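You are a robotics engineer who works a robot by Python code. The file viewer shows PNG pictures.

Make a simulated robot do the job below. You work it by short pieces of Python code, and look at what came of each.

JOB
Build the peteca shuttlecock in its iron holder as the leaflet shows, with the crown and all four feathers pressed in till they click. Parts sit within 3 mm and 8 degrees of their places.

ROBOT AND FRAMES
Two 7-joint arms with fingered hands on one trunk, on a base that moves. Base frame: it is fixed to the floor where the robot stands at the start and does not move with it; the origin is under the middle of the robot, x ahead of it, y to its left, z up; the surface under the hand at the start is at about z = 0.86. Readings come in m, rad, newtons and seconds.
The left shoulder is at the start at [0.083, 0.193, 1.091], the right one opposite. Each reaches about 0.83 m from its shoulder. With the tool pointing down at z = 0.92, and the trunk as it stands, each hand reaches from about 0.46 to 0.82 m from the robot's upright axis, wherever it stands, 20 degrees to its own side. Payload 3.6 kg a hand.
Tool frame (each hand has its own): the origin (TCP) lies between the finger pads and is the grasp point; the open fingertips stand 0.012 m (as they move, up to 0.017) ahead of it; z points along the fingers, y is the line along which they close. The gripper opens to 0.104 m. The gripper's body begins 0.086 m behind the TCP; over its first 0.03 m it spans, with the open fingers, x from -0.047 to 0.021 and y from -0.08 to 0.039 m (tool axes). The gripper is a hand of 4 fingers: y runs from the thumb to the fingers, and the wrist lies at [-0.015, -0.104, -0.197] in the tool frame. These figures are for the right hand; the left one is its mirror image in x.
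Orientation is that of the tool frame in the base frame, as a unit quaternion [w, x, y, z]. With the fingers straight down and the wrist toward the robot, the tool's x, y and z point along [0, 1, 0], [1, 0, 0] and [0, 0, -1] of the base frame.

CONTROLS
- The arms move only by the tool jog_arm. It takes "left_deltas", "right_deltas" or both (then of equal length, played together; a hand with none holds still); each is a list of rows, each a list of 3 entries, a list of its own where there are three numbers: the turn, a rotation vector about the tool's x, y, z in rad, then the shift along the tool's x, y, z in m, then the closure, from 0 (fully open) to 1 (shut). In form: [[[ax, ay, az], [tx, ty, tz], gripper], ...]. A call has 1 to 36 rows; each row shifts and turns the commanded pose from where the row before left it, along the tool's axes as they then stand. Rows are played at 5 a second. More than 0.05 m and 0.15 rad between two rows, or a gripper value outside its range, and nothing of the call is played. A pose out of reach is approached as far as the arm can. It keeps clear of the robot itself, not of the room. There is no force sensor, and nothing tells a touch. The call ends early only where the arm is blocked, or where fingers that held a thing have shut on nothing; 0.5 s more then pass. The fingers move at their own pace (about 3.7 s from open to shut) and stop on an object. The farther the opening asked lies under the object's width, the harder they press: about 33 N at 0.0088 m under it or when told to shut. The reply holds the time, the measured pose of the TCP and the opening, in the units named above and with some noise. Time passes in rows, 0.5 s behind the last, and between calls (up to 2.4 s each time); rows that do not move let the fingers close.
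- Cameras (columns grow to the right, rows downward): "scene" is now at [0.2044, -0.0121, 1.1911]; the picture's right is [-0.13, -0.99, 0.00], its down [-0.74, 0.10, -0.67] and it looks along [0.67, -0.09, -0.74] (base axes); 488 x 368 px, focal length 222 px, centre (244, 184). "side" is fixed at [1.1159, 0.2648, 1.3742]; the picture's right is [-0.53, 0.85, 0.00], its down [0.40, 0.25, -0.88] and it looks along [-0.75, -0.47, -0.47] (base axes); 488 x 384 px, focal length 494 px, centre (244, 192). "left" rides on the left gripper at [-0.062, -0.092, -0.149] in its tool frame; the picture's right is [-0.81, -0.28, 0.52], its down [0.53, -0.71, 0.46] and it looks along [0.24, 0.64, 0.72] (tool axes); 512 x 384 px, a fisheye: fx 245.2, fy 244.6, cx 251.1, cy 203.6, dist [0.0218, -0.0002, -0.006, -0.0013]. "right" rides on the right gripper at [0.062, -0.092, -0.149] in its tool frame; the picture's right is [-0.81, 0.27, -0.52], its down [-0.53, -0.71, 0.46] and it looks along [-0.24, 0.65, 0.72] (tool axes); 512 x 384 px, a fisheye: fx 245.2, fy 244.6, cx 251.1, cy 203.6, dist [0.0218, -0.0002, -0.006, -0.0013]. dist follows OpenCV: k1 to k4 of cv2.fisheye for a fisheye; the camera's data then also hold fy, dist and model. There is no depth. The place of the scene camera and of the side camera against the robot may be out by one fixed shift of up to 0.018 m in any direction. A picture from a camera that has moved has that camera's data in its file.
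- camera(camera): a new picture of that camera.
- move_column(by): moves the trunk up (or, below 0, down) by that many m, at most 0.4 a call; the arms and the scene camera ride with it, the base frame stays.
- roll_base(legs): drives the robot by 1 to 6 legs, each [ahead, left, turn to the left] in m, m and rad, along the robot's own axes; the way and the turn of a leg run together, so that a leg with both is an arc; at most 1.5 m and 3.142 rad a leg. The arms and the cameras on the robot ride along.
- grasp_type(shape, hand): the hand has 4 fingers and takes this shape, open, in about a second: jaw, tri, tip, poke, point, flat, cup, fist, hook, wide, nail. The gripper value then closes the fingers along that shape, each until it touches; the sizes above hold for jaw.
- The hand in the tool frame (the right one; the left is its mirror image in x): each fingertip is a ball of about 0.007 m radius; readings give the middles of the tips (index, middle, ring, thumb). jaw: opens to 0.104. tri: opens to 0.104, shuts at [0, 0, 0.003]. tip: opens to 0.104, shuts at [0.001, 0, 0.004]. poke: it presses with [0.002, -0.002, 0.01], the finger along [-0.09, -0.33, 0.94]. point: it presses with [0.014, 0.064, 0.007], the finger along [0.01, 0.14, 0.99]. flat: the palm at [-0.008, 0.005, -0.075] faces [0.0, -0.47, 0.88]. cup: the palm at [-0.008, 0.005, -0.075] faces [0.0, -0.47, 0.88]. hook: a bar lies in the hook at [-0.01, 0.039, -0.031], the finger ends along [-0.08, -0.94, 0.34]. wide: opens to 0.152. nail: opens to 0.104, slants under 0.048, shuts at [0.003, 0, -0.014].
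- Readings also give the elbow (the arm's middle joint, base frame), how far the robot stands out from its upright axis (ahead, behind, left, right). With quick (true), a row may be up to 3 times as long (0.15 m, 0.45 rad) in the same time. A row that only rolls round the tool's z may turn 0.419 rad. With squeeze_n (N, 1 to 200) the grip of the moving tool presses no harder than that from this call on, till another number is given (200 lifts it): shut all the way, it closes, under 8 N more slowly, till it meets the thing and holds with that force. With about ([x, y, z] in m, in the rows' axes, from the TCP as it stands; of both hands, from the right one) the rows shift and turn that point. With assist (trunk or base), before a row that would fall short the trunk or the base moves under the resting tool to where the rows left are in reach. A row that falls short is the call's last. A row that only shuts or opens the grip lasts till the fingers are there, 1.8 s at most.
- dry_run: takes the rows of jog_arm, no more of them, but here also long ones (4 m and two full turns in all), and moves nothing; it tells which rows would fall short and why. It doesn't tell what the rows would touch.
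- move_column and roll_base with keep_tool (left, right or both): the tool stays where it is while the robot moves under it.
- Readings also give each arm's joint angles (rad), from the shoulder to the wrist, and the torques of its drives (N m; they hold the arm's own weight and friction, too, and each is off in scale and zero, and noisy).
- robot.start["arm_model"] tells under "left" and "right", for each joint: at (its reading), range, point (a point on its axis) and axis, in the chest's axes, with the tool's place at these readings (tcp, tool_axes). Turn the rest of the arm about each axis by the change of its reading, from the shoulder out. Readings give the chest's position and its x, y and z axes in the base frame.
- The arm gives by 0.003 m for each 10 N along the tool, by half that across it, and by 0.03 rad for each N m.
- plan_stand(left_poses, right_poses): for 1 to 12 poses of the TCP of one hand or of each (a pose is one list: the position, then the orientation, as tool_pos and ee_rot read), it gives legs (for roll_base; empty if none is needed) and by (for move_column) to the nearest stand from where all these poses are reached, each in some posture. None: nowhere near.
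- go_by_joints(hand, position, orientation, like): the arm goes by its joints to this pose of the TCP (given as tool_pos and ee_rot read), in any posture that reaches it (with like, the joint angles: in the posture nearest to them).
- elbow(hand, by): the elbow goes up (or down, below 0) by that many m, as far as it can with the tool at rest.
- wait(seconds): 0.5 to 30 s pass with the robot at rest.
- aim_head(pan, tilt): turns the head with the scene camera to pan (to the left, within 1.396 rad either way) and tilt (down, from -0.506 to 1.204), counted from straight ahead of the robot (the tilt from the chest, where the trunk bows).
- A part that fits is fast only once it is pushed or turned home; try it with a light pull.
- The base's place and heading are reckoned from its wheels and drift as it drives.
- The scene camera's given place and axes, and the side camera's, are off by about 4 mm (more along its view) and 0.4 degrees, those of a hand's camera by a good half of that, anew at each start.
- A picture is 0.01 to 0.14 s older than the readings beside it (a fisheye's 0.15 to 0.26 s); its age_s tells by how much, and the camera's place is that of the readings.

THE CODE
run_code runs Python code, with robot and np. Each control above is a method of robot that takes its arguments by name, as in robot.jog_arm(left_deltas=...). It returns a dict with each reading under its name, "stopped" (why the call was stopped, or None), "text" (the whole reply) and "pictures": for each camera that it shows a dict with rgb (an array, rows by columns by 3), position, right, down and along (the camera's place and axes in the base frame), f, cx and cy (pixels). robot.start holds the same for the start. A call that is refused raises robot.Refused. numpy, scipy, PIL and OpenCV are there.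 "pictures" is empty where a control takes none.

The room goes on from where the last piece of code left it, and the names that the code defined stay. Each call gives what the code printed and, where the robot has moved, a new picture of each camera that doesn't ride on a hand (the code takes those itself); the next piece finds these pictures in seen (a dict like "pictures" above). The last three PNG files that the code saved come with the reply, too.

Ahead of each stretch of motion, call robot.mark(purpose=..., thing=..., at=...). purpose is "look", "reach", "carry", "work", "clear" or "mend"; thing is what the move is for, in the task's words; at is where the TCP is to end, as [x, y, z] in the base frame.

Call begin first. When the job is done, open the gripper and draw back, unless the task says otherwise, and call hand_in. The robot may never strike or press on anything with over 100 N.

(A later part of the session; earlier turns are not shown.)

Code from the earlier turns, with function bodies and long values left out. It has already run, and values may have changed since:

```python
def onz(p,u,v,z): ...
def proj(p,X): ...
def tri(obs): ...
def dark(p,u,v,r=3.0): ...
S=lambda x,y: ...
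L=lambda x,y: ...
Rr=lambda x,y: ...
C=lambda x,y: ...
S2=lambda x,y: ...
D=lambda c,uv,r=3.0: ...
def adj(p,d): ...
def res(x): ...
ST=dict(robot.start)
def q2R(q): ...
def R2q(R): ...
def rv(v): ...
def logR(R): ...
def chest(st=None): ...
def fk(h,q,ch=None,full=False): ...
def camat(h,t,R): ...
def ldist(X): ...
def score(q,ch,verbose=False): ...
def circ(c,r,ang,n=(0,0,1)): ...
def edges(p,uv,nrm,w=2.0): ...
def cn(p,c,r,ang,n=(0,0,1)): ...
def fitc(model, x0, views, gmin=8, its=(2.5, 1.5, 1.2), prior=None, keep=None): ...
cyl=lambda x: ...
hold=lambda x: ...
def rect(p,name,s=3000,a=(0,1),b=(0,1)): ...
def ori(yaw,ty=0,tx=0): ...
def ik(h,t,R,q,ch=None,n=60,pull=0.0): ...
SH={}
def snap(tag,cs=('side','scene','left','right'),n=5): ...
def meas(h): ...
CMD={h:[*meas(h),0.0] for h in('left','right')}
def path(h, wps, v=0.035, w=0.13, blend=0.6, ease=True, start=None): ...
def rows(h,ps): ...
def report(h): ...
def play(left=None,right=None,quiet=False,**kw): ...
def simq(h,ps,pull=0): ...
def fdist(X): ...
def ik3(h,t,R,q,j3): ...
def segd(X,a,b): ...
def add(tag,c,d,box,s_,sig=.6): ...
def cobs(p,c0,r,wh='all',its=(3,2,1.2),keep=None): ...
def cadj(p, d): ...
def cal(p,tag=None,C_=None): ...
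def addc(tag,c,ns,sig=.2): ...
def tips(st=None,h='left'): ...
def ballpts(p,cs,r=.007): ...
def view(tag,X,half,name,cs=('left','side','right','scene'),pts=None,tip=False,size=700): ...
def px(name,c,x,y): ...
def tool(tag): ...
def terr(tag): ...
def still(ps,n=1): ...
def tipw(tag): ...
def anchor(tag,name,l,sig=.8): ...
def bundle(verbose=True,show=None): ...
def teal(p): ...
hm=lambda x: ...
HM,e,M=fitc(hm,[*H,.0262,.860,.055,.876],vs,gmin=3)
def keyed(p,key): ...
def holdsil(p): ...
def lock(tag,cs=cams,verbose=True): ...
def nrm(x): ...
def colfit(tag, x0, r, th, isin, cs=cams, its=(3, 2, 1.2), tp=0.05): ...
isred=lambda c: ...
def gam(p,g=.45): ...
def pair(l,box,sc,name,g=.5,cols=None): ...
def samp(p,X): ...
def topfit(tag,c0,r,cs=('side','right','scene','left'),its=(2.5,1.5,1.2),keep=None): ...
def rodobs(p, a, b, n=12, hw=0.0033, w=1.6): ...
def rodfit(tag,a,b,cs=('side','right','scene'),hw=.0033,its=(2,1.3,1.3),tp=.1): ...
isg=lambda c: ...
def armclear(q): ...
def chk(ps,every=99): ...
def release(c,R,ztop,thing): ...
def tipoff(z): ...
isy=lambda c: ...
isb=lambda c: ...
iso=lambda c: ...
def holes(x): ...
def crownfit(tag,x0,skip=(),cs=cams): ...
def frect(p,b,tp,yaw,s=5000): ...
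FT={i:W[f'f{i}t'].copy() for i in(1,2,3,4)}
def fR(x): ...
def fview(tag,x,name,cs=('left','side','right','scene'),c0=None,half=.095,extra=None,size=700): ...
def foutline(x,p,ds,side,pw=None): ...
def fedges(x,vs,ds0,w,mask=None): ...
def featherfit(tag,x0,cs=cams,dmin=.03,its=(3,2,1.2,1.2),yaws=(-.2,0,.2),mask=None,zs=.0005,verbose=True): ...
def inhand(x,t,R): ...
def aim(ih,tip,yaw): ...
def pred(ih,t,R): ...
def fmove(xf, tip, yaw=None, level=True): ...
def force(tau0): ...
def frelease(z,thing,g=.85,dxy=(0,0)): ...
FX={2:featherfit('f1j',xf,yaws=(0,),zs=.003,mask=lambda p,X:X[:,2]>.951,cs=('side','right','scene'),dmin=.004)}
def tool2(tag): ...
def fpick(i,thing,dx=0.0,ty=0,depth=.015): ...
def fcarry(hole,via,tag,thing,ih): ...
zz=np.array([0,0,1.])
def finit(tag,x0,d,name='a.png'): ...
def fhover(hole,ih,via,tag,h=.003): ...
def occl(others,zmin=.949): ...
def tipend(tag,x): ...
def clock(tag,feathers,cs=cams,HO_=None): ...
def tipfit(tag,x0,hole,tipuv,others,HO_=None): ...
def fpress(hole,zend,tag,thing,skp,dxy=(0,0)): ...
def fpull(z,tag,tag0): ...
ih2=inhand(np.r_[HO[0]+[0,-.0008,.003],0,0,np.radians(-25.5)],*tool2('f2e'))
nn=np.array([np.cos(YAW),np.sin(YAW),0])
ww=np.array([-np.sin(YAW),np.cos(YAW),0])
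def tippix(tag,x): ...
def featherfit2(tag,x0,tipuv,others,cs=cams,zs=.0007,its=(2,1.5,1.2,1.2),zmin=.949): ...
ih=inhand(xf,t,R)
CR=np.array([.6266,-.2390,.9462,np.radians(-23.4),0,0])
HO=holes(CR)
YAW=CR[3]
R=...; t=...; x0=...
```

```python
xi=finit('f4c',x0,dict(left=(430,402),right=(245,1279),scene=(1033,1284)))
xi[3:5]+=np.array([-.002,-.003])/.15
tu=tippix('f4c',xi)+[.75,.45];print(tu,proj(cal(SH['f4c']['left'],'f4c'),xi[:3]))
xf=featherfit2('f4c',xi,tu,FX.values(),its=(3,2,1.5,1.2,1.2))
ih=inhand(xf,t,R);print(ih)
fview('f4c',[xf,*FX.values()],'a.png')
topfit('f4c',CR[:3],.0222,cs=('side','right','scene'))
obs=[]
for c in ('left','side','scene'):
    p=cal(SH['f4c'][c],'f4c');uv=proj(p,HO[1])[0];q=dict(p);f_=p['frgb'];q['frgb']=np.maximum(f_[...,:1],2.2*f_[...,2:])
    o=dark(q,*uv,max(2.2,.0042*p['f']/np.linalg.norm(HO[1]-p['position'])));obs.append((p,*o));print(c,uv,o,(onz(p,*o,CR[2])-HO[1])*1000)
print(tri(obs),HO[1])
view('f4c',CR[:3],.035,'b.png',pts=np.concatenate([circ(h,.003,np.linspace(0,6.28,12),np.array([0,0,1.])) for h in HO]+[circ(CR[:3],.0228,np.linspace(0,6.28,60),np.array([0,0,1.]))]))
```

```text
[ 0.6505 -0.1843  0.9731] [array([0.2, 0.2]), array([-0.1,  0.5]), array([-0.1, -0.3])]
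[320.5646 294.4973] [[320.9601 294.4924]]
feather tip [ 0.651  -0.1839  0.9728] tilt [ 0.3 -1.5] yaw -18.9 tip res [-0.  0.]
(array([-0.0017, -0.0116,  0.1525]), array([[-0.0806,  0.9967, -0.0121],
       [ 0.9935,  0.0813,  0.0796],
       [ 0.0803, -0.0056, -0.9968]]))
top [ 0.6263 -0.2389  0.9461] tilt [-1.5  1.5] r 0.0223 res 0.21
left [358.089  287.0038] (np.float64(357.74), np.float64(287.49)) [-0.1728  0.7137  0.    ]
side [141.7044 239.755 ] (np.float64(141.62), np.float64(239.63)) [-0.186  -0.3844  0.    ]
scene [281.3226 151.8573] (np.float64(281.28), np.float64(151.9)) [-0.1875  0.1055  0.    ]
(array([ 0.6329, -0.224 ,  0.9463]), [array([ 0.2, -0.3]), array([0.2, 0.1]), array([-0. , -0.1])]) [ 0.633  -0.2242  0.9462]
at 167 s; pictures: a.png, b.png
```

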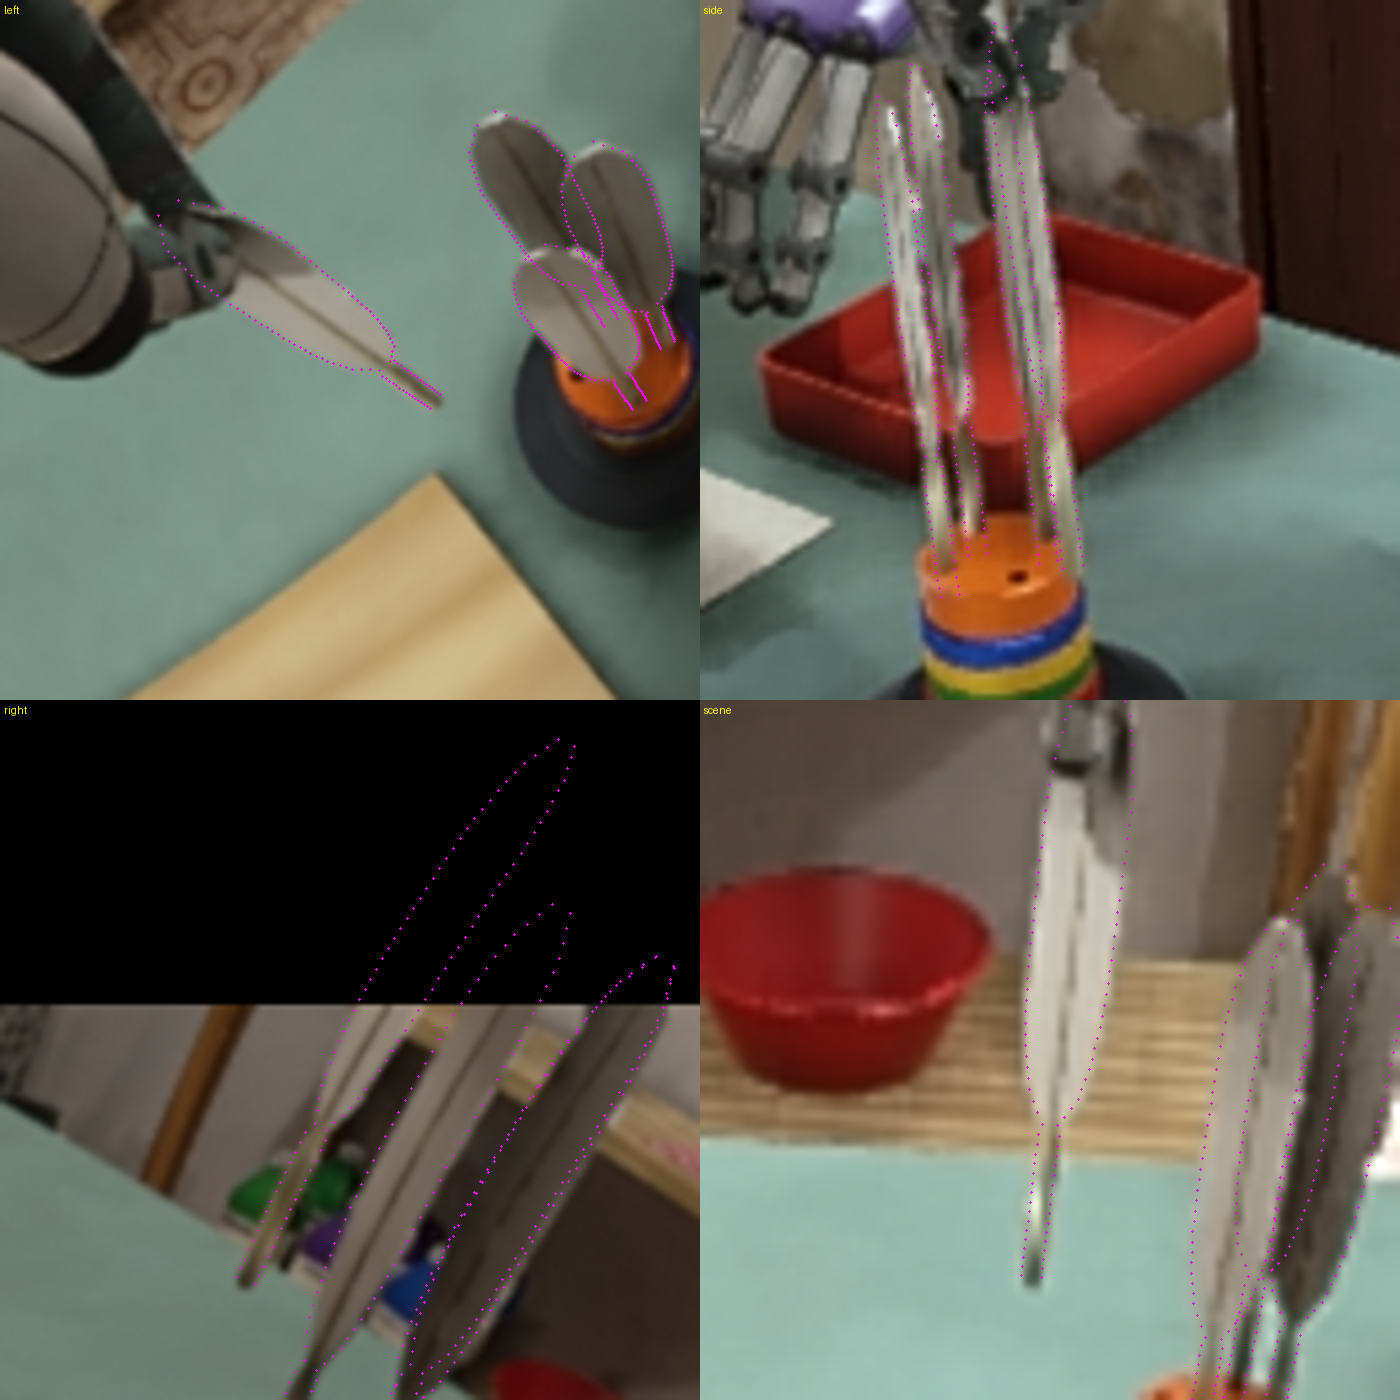

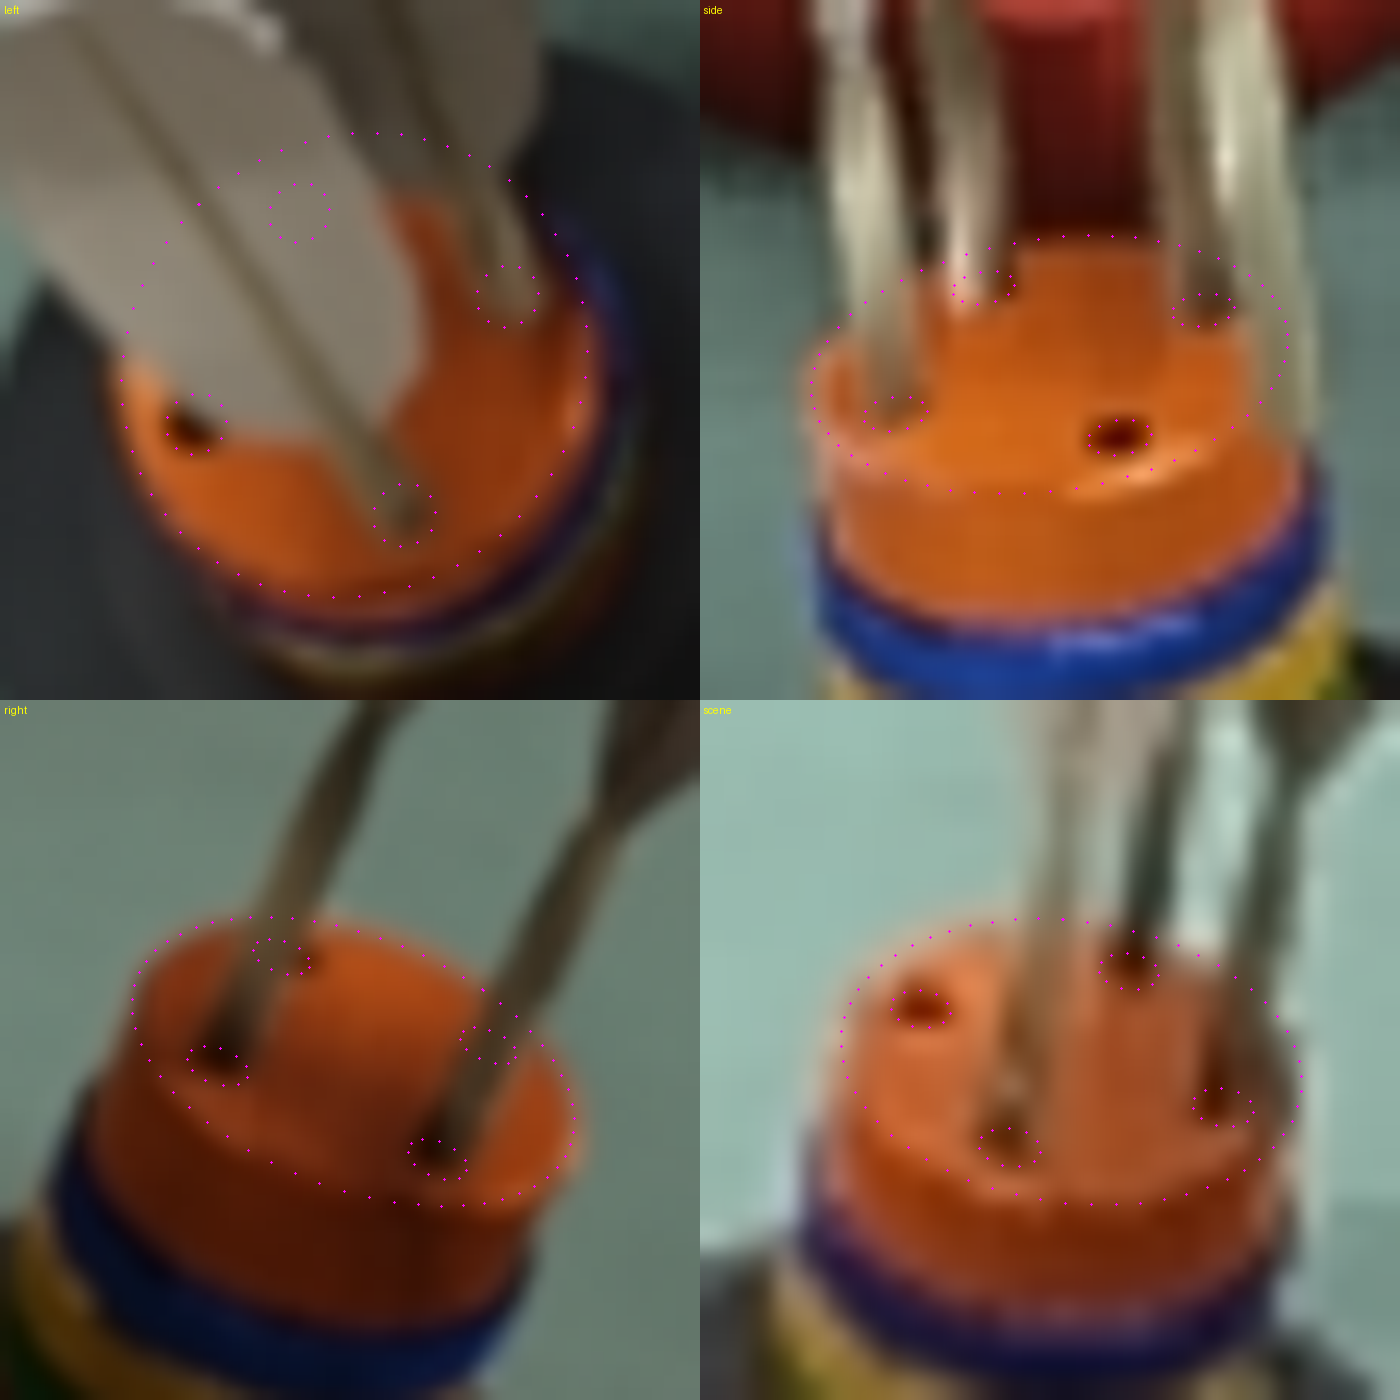

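```python
xb=xf.copy();xb[5]=np.radians(-20.3);ih=inhand(xb,t,R)
x0,t,R=fhover(1,ih,[.02*ww+.022*zz],'f4d')
clock('f4d',[x0,*FX.values()]);t,R=tool2('f4d');x0=pred(ih,t,R);print((x0[:3]-HO[1])*1000,np.degrees(x0[3:]))
xf=featherfit2('f4d',x0,tu,FX.values());print((xf[:3]-HO[1])*1000)
d=tipfit('f4d',xf,1,tu,FX.values())
ring=circ(HO[1],.003,np.linspace(0,6.28,12),np.array([0,0,1.]))
fview('f4d',[xf,*FX.values()],'a.png')
view('f4d',HO[1]+[0,0,.008],.025,'b.png',pts=np.concatenate([ring,np.linspace(HO[1],HO[1]+[0,0,.03],16)]))
```

```text
left t 169.1 pos [ 0.6325 -0.2208  1.1022] err mm [-1.4 -1.4  0.5] rot err deg [ 0.34  0.06 -0.06] w 0.0043 elbow [0.3564, 0.0662, 1.2756] 
   q [2.382, 0.291, -1.719, 1.374, 1.361, -1.079, 0.892] tau [26.57, 2.03, 7.74, -3.0, -0.58, 0.44, -0.14] 
   tips [[-0.0019, 0.0056, 0.0032], [0.0086, -0.0027, -0.0582], [0.0254, -0.0043, -0.0656], [-0.0013, -0.0052, 0.0026]]
lock side [0.2  0.06] 74 0.07; lock scene [-0.12 -0.37] 74 0.07; lock left [-0.34 -0.47] 73 0.16; lock right [-0.31 -0.04] 72 0.18; 
f4d tool2 err [-0.5 -1.1  0.6]
pred off [-0.6098  0.3227  3.2429]
f4d tool2 err [-0.5 -1.1  0.6]
[-0.6098  0.3227  3.2429] [  0.1956  -0.0571 -23.4432]
feather tip [ 0.6327 -0.2242  0.9492] tilt [0.7 0.2] yaw -23.1 tip res [ 0.1 -0.3]
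[-0.294   0.0242  2.9619]
f4d tip-hole mm [-0.25 -0.65] h 3.0 [('side', -44, 0.3, 0.0), ('ray', 12, -0.4, 0.0)]
at 169 s; pictures: scene, side, a.png, b.png
```

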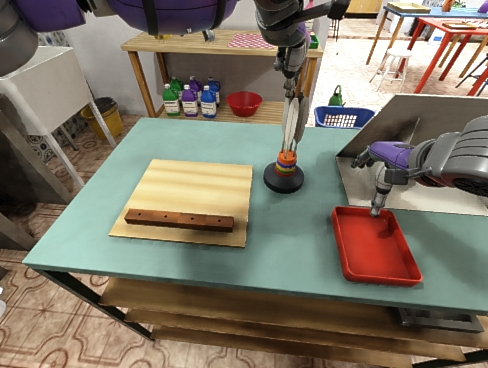

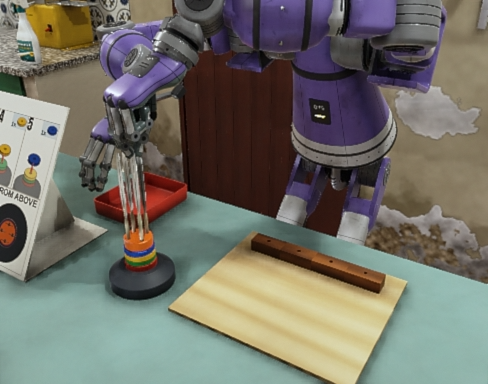

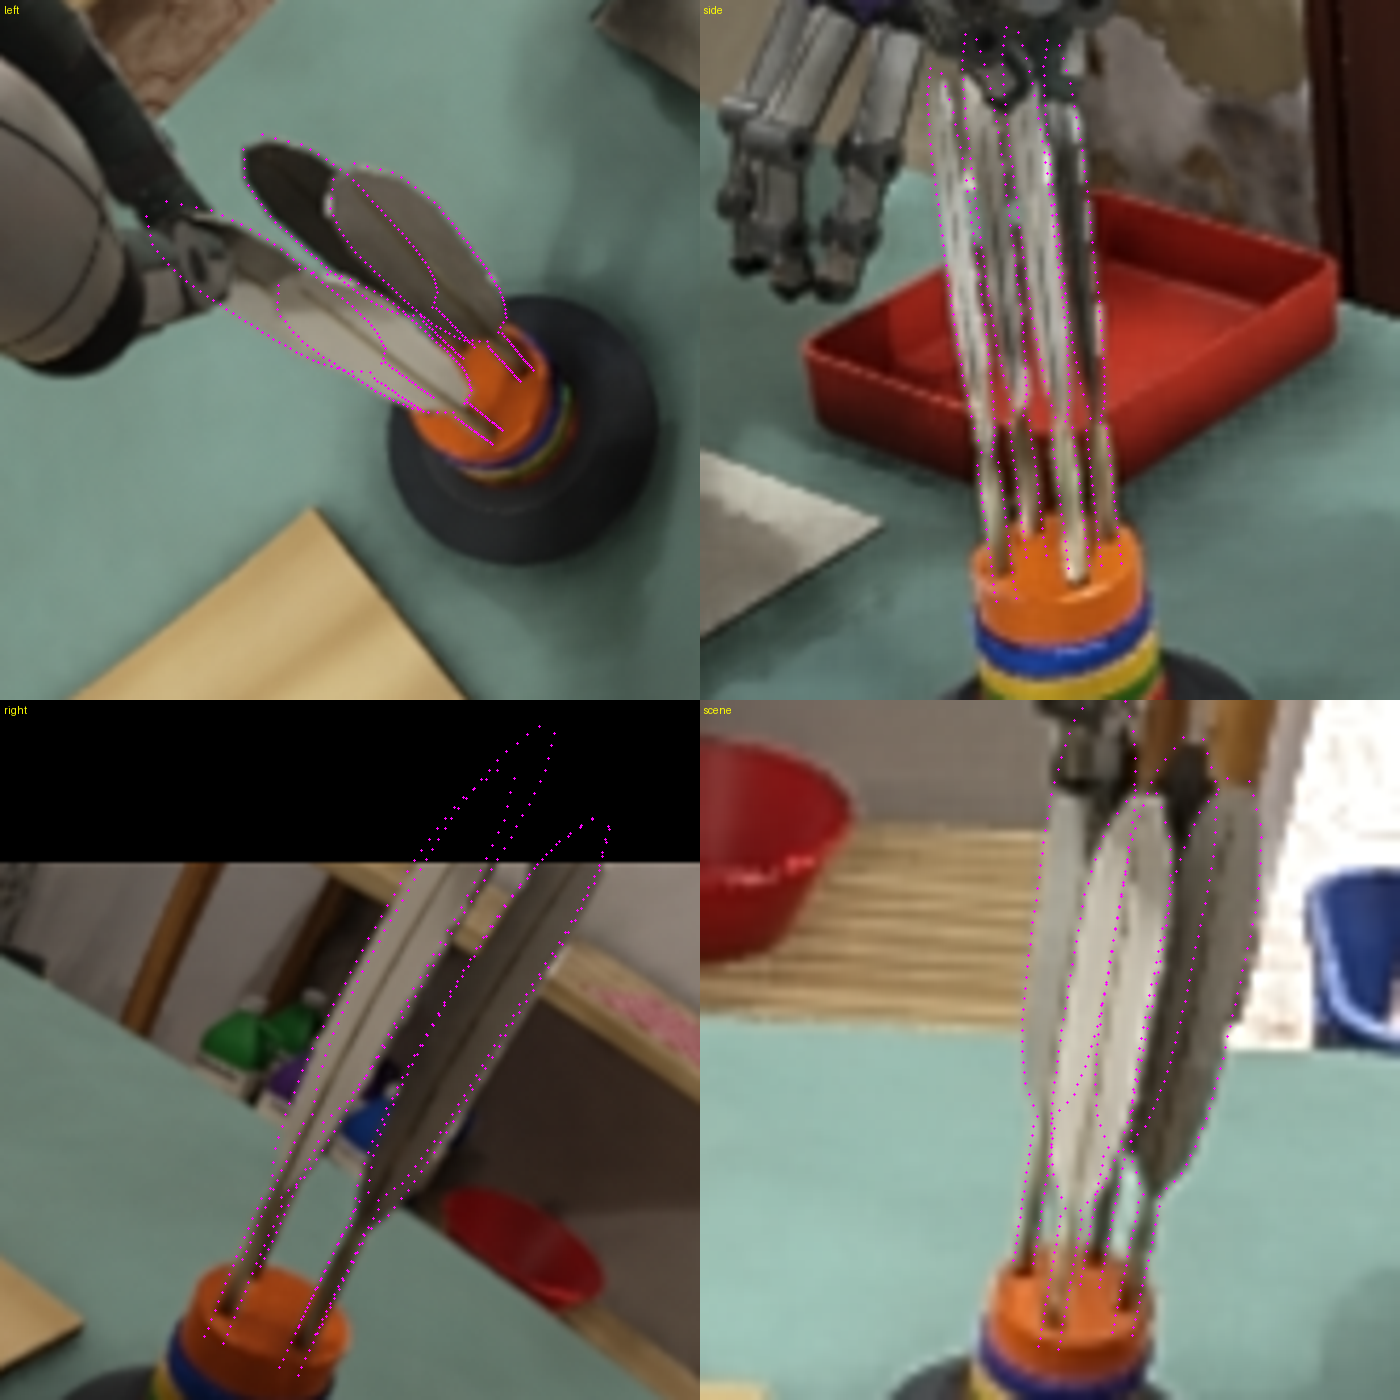

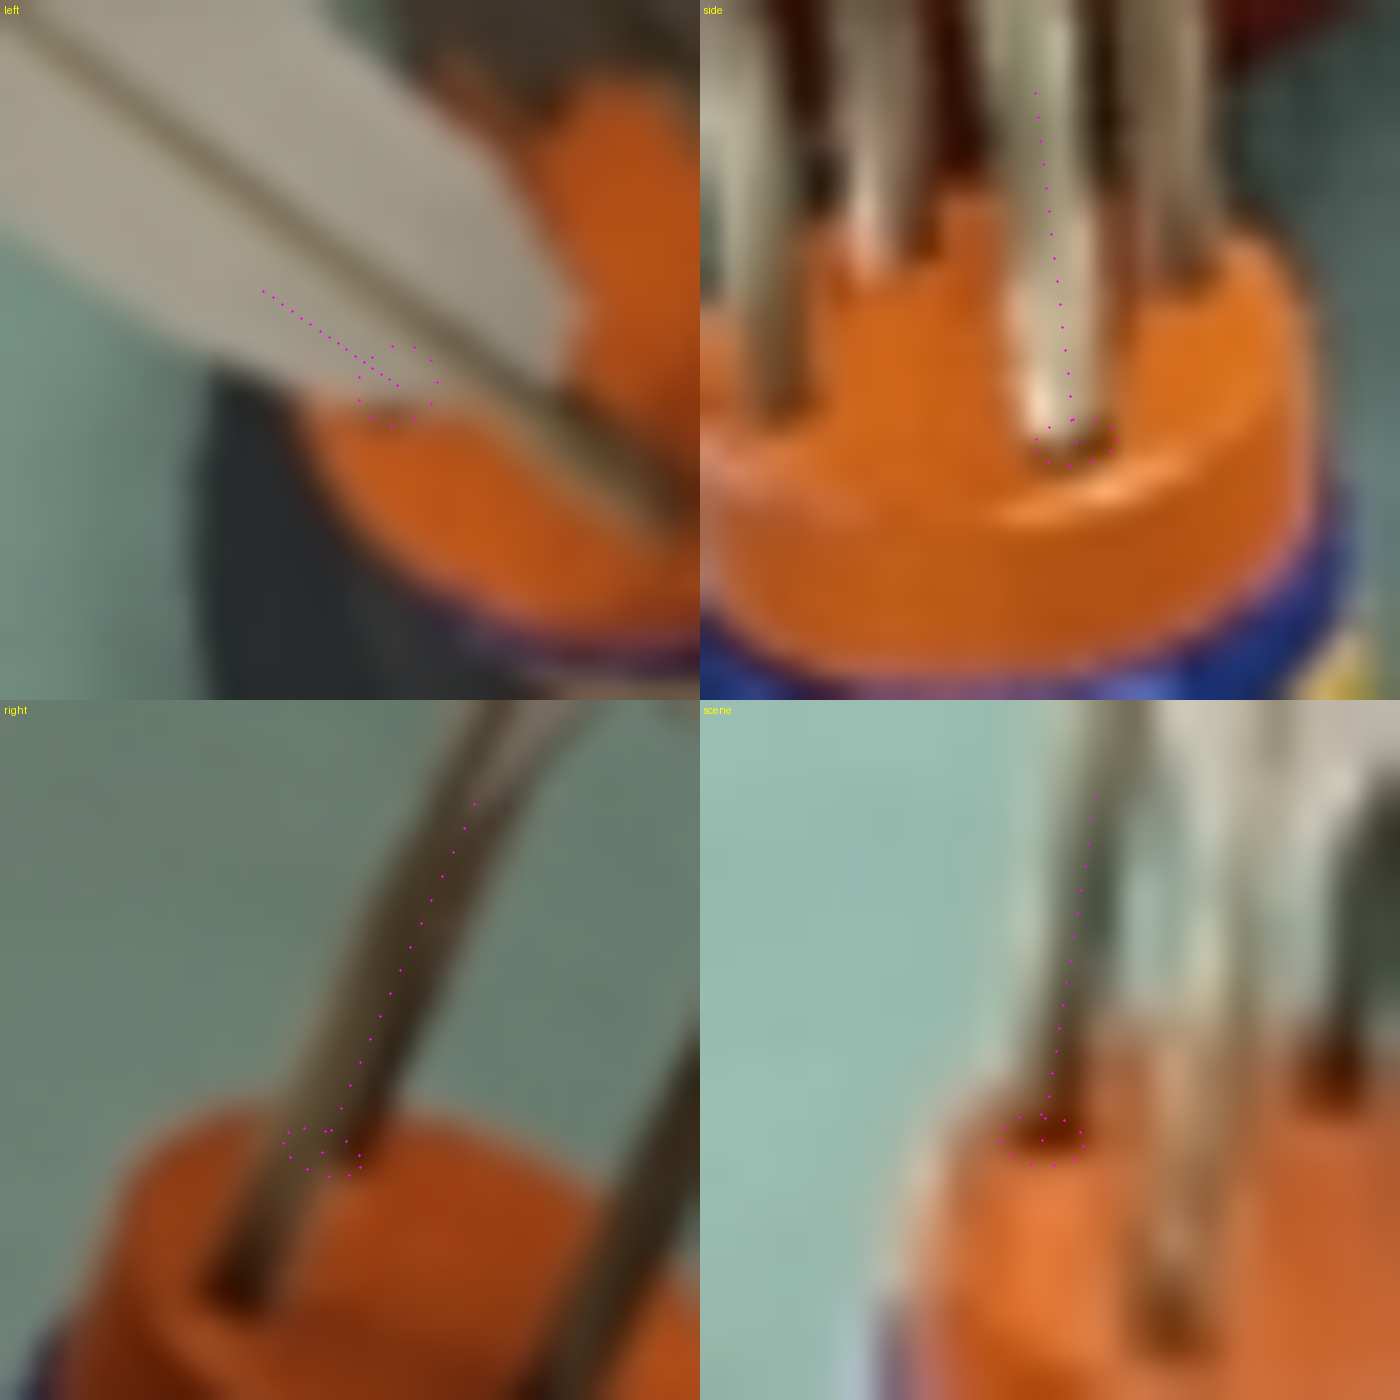

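```python
tau0=np.array(ST['left_joint torques'])
c=CMD['left'][0].copy();R_=CMD['left'][1];c[:2]+=[.0002,.0001]
play(left=still([(c-[0,0,dz],R_,1.0) for dz in(.001,.0025,.004,.0055,.007)],2));print('F',force(tau0))
snap('f4e',n=8);lock('f4e',verbose=False);t,R=tool2('f4e');x0=pred(ih,t,R);print(t,(x0[:3]-HO[1])*1000)
xf=featherfit2('f4e',x0,tu,FX.values());print((xf[:3]-HO[1])*1000)
topfit('f4e',CR[:3],.0222,cs=('side','right','scene'))
view('f4e',HO[1]+[0,0,.008],.025,'b.png',pts=np.concatenate([ring,np.linspace(HO[1],HO[1]+[0,0,.03],16)]))
view('f4e',t+[0,-.01,0],.05,'a.png',cs=('left','side','scene'),tip=True)
```

```text
left t 170.6 pos [ 0.6343 -0.219   1.0954] err mm [0.2 0.3 0.7] rot err deg [ 0.34  0.06 -0.06] w 0.0043 elbow [0.36, 0.0715, 1.2723] 
   q [2.37, 0.295, -1.724, 1.382, 1.346, -1.07, 0.901] tau [26.21, 2.1, 7.7, -2.95, -0.62, 0.43, -0.11] 
   tips [[-0.0019, 0.0056, 0.0032], [0.0086, -0.0027, -0.0582], [0.0254, -0.0043, -0.0656], [-0.0013, -0.0052, 0.0026]]
F 0.17194405098169882
f4e tool2 err [-0.4 -1.   0.5]
[ 0.6337 -0.2203  1.0953] [-0.0544  0.9349 -3.8766]
feather tip [ 0.6331 -0.2235  0.9422] tilt [1.1 0. ] yaw -22.3 tip res [ 0.1 -0.2]
[ 0.1491  0.7222 -4.0054]
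top [ 0.627  -0.2389  0.9455] tilt [-0.1  0.9] r 0.0228 res 0.3
at 171 s; pictures: scene, side, b.png, a.png
```

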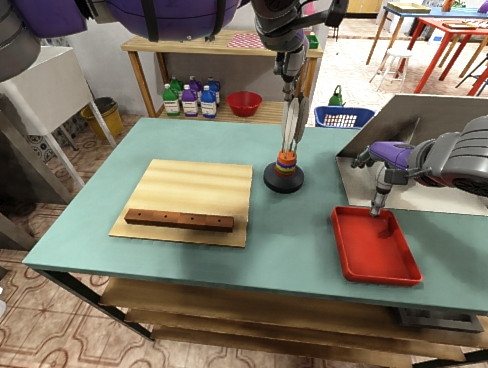

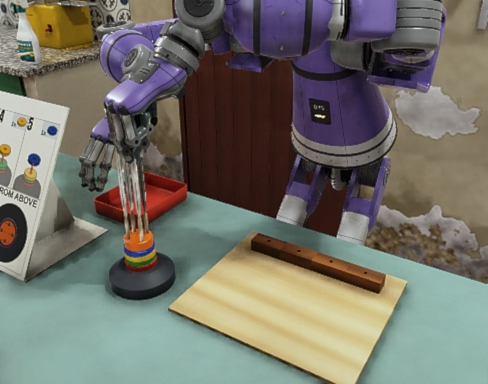

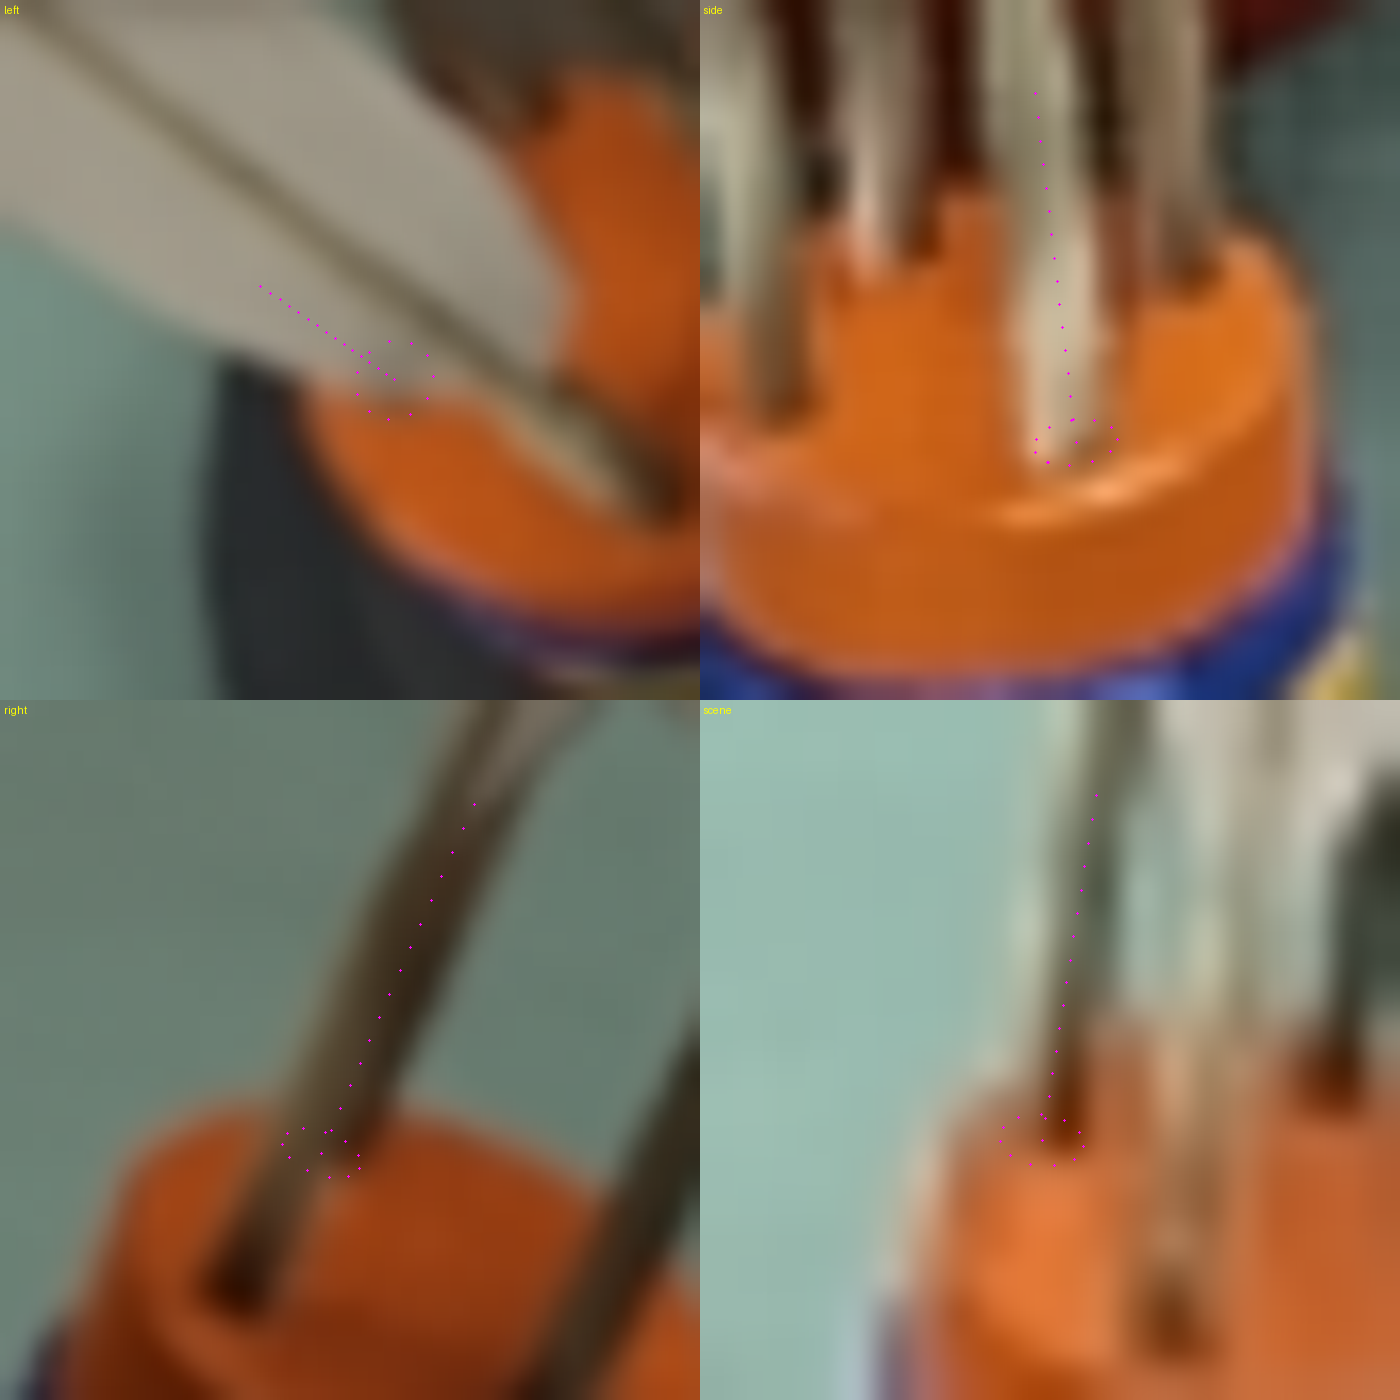

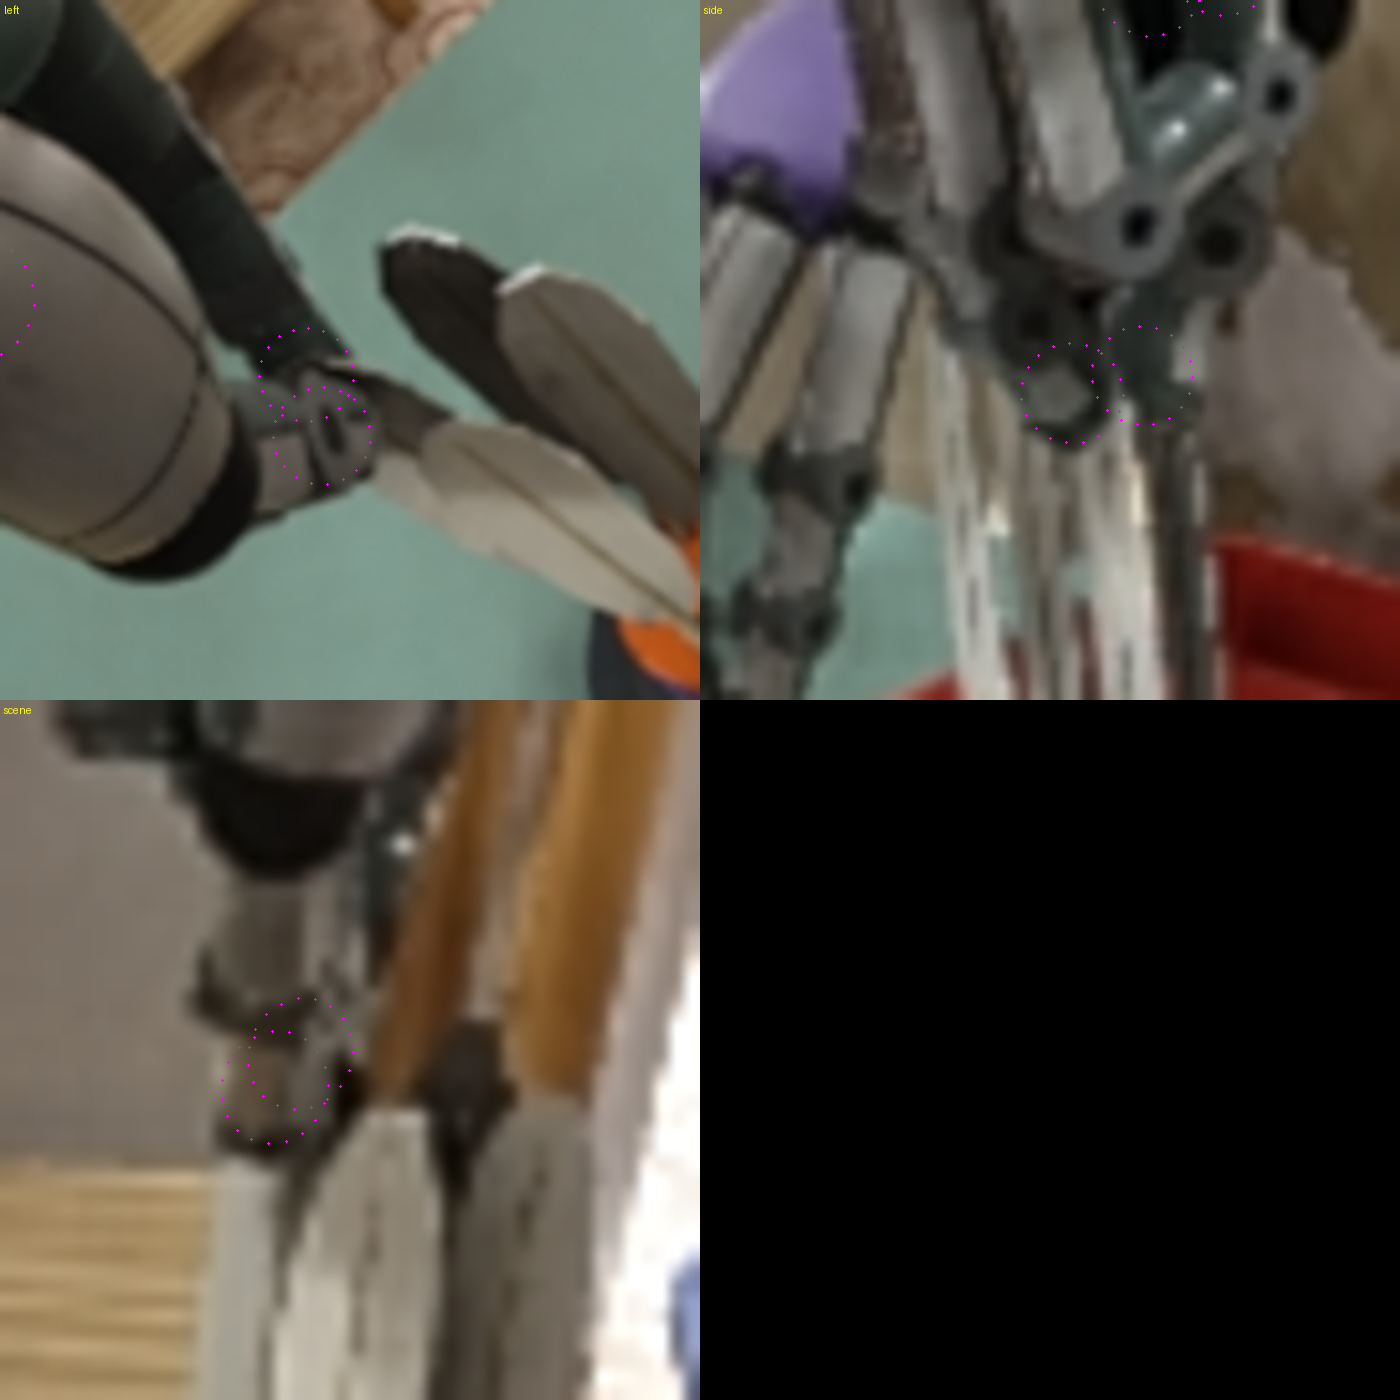

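```python
tau0=np.array(ST['left_joint torques'])
xf,t=fpress(1,1.0814,'f4g',"the fourth feather",None,(-.0002,-.0005))
print(t)
fview('f4g',[xf,*FX.values()],'a.png')
```

```text
left t 172.3 pos [ 0.6324 -0.2209  1.0881] err mm [-1.5 -1.1  6.7] rot err deg [-0.08 -0.53  0.03] w 0.005 elbow [0.3606, 0.0735, 1.2708] 
   q [2.358, 0.298, -1.726, 1.398, 1.318, -1.056, 0.925] tau [15.88, 0.54, 4.61, -0.8, 0.57, -0.44, -0.19] 
   tips [[-0.0019, 0.0056, 0.0032], [0.0086, -0.0027, -0.0582], [0.0254, -0.0043, -0.0656], [0.0003, -0.0043, 0.0009]]
F 13.3
f4g tool2 err [-0.6 -1.4  6.9]
feather tip [ 0.6301 -0.2265  0.9344] tilt [2.2 1. ] yaw -20.4 res 0.16 100 1991
[ -2.8554  -2.2323 -11.8395]
[ 0.6333 -0.2212  1.0883]
at 172 s; pictures: scene, side, a.png
```

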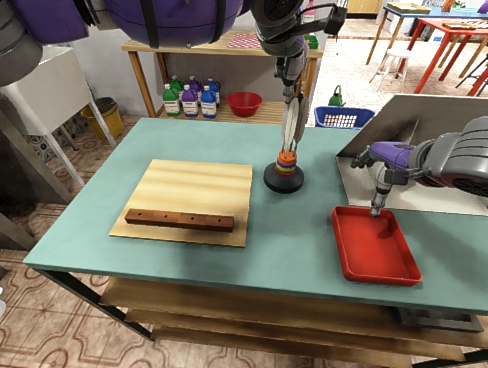

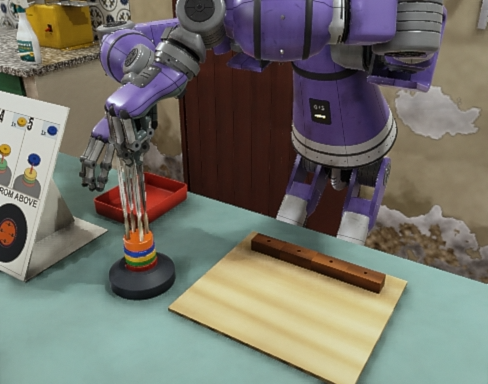

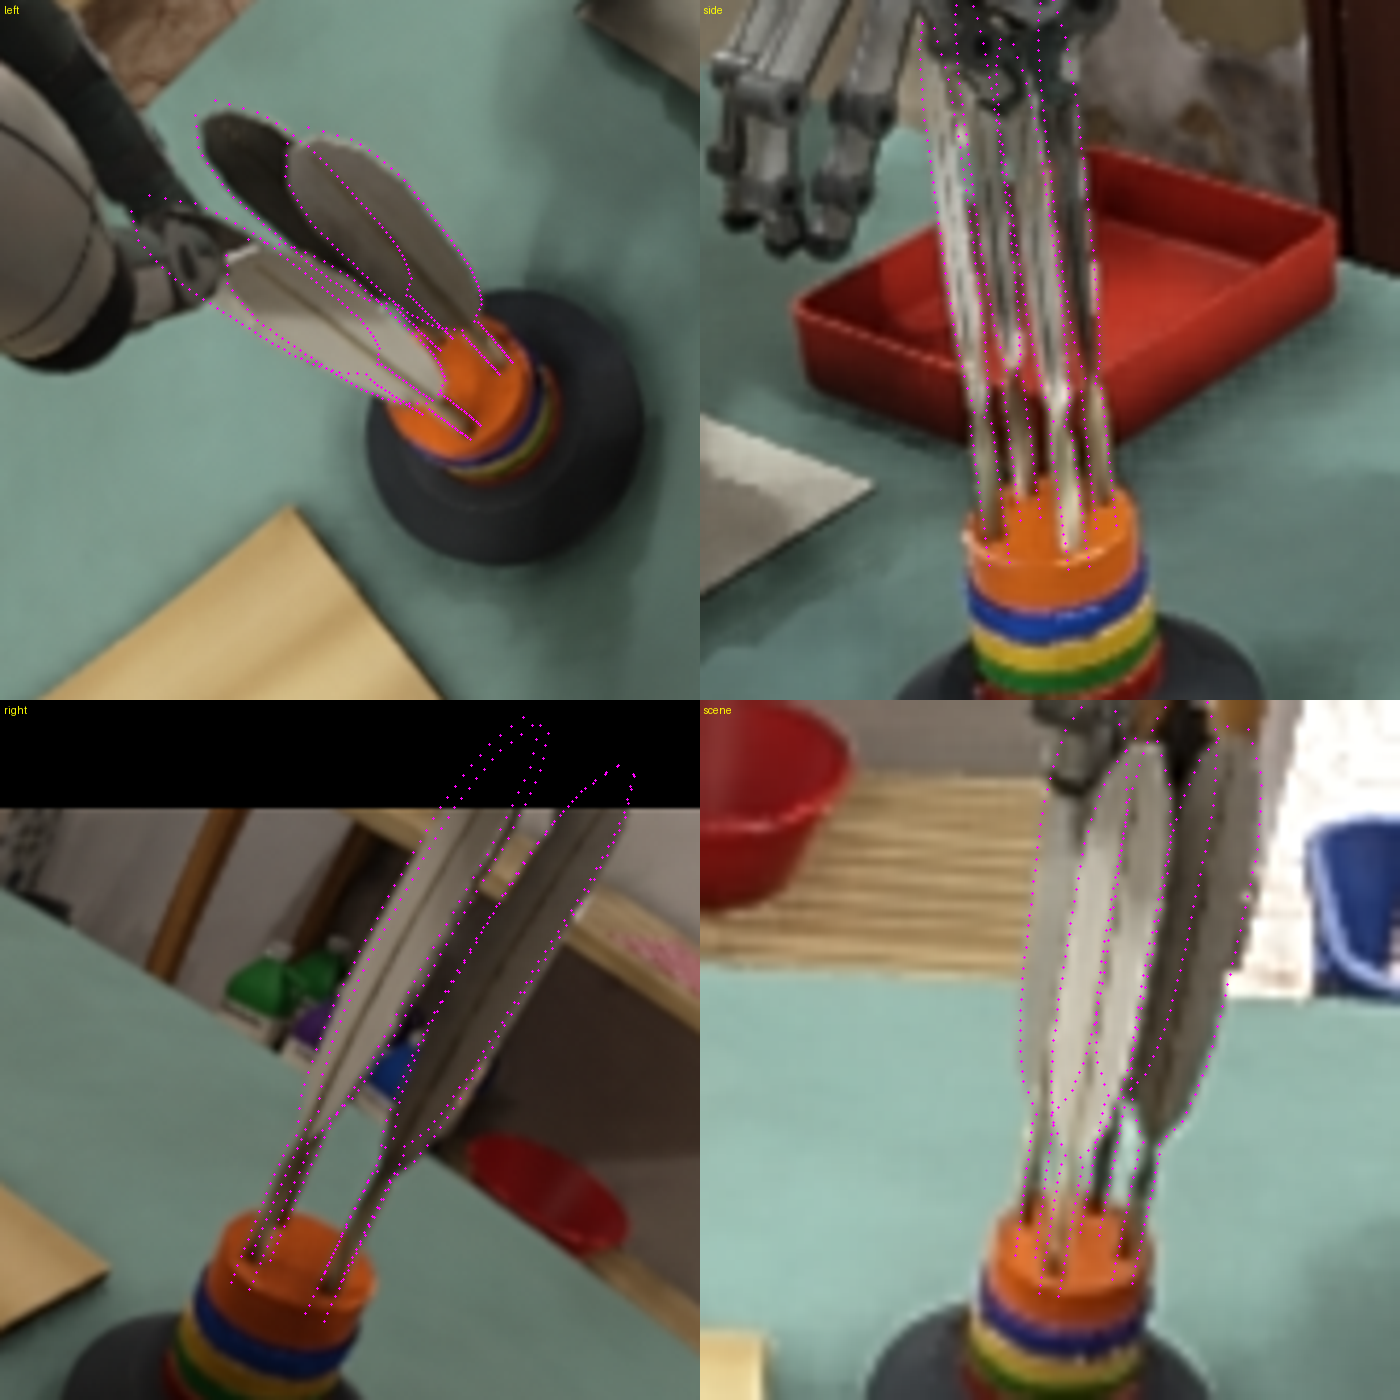

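```python
zs=t[2]; fpull(zs,'f4h','f4g')
print(HM)
view('f4h',CR[:3]-[0,0,.03],.06,'a.png')
```

```text
f4h tool2 err [-0.4 -1.2 -1.1]
top [ 0.6262 -0.2389  0.9458] tilt [-1.8  1.8] r 0.0224 res 0.23
top [ 0.6276 -0.238   0.9456] tilt [-0.2  0.3] r 0.023 res 0.17
[ 0.6274 -0.2385  0.8924  0.027   0.8586  0.0546  0.8778]
at 174 s; pictures: scene, side, b.png, a.png
```

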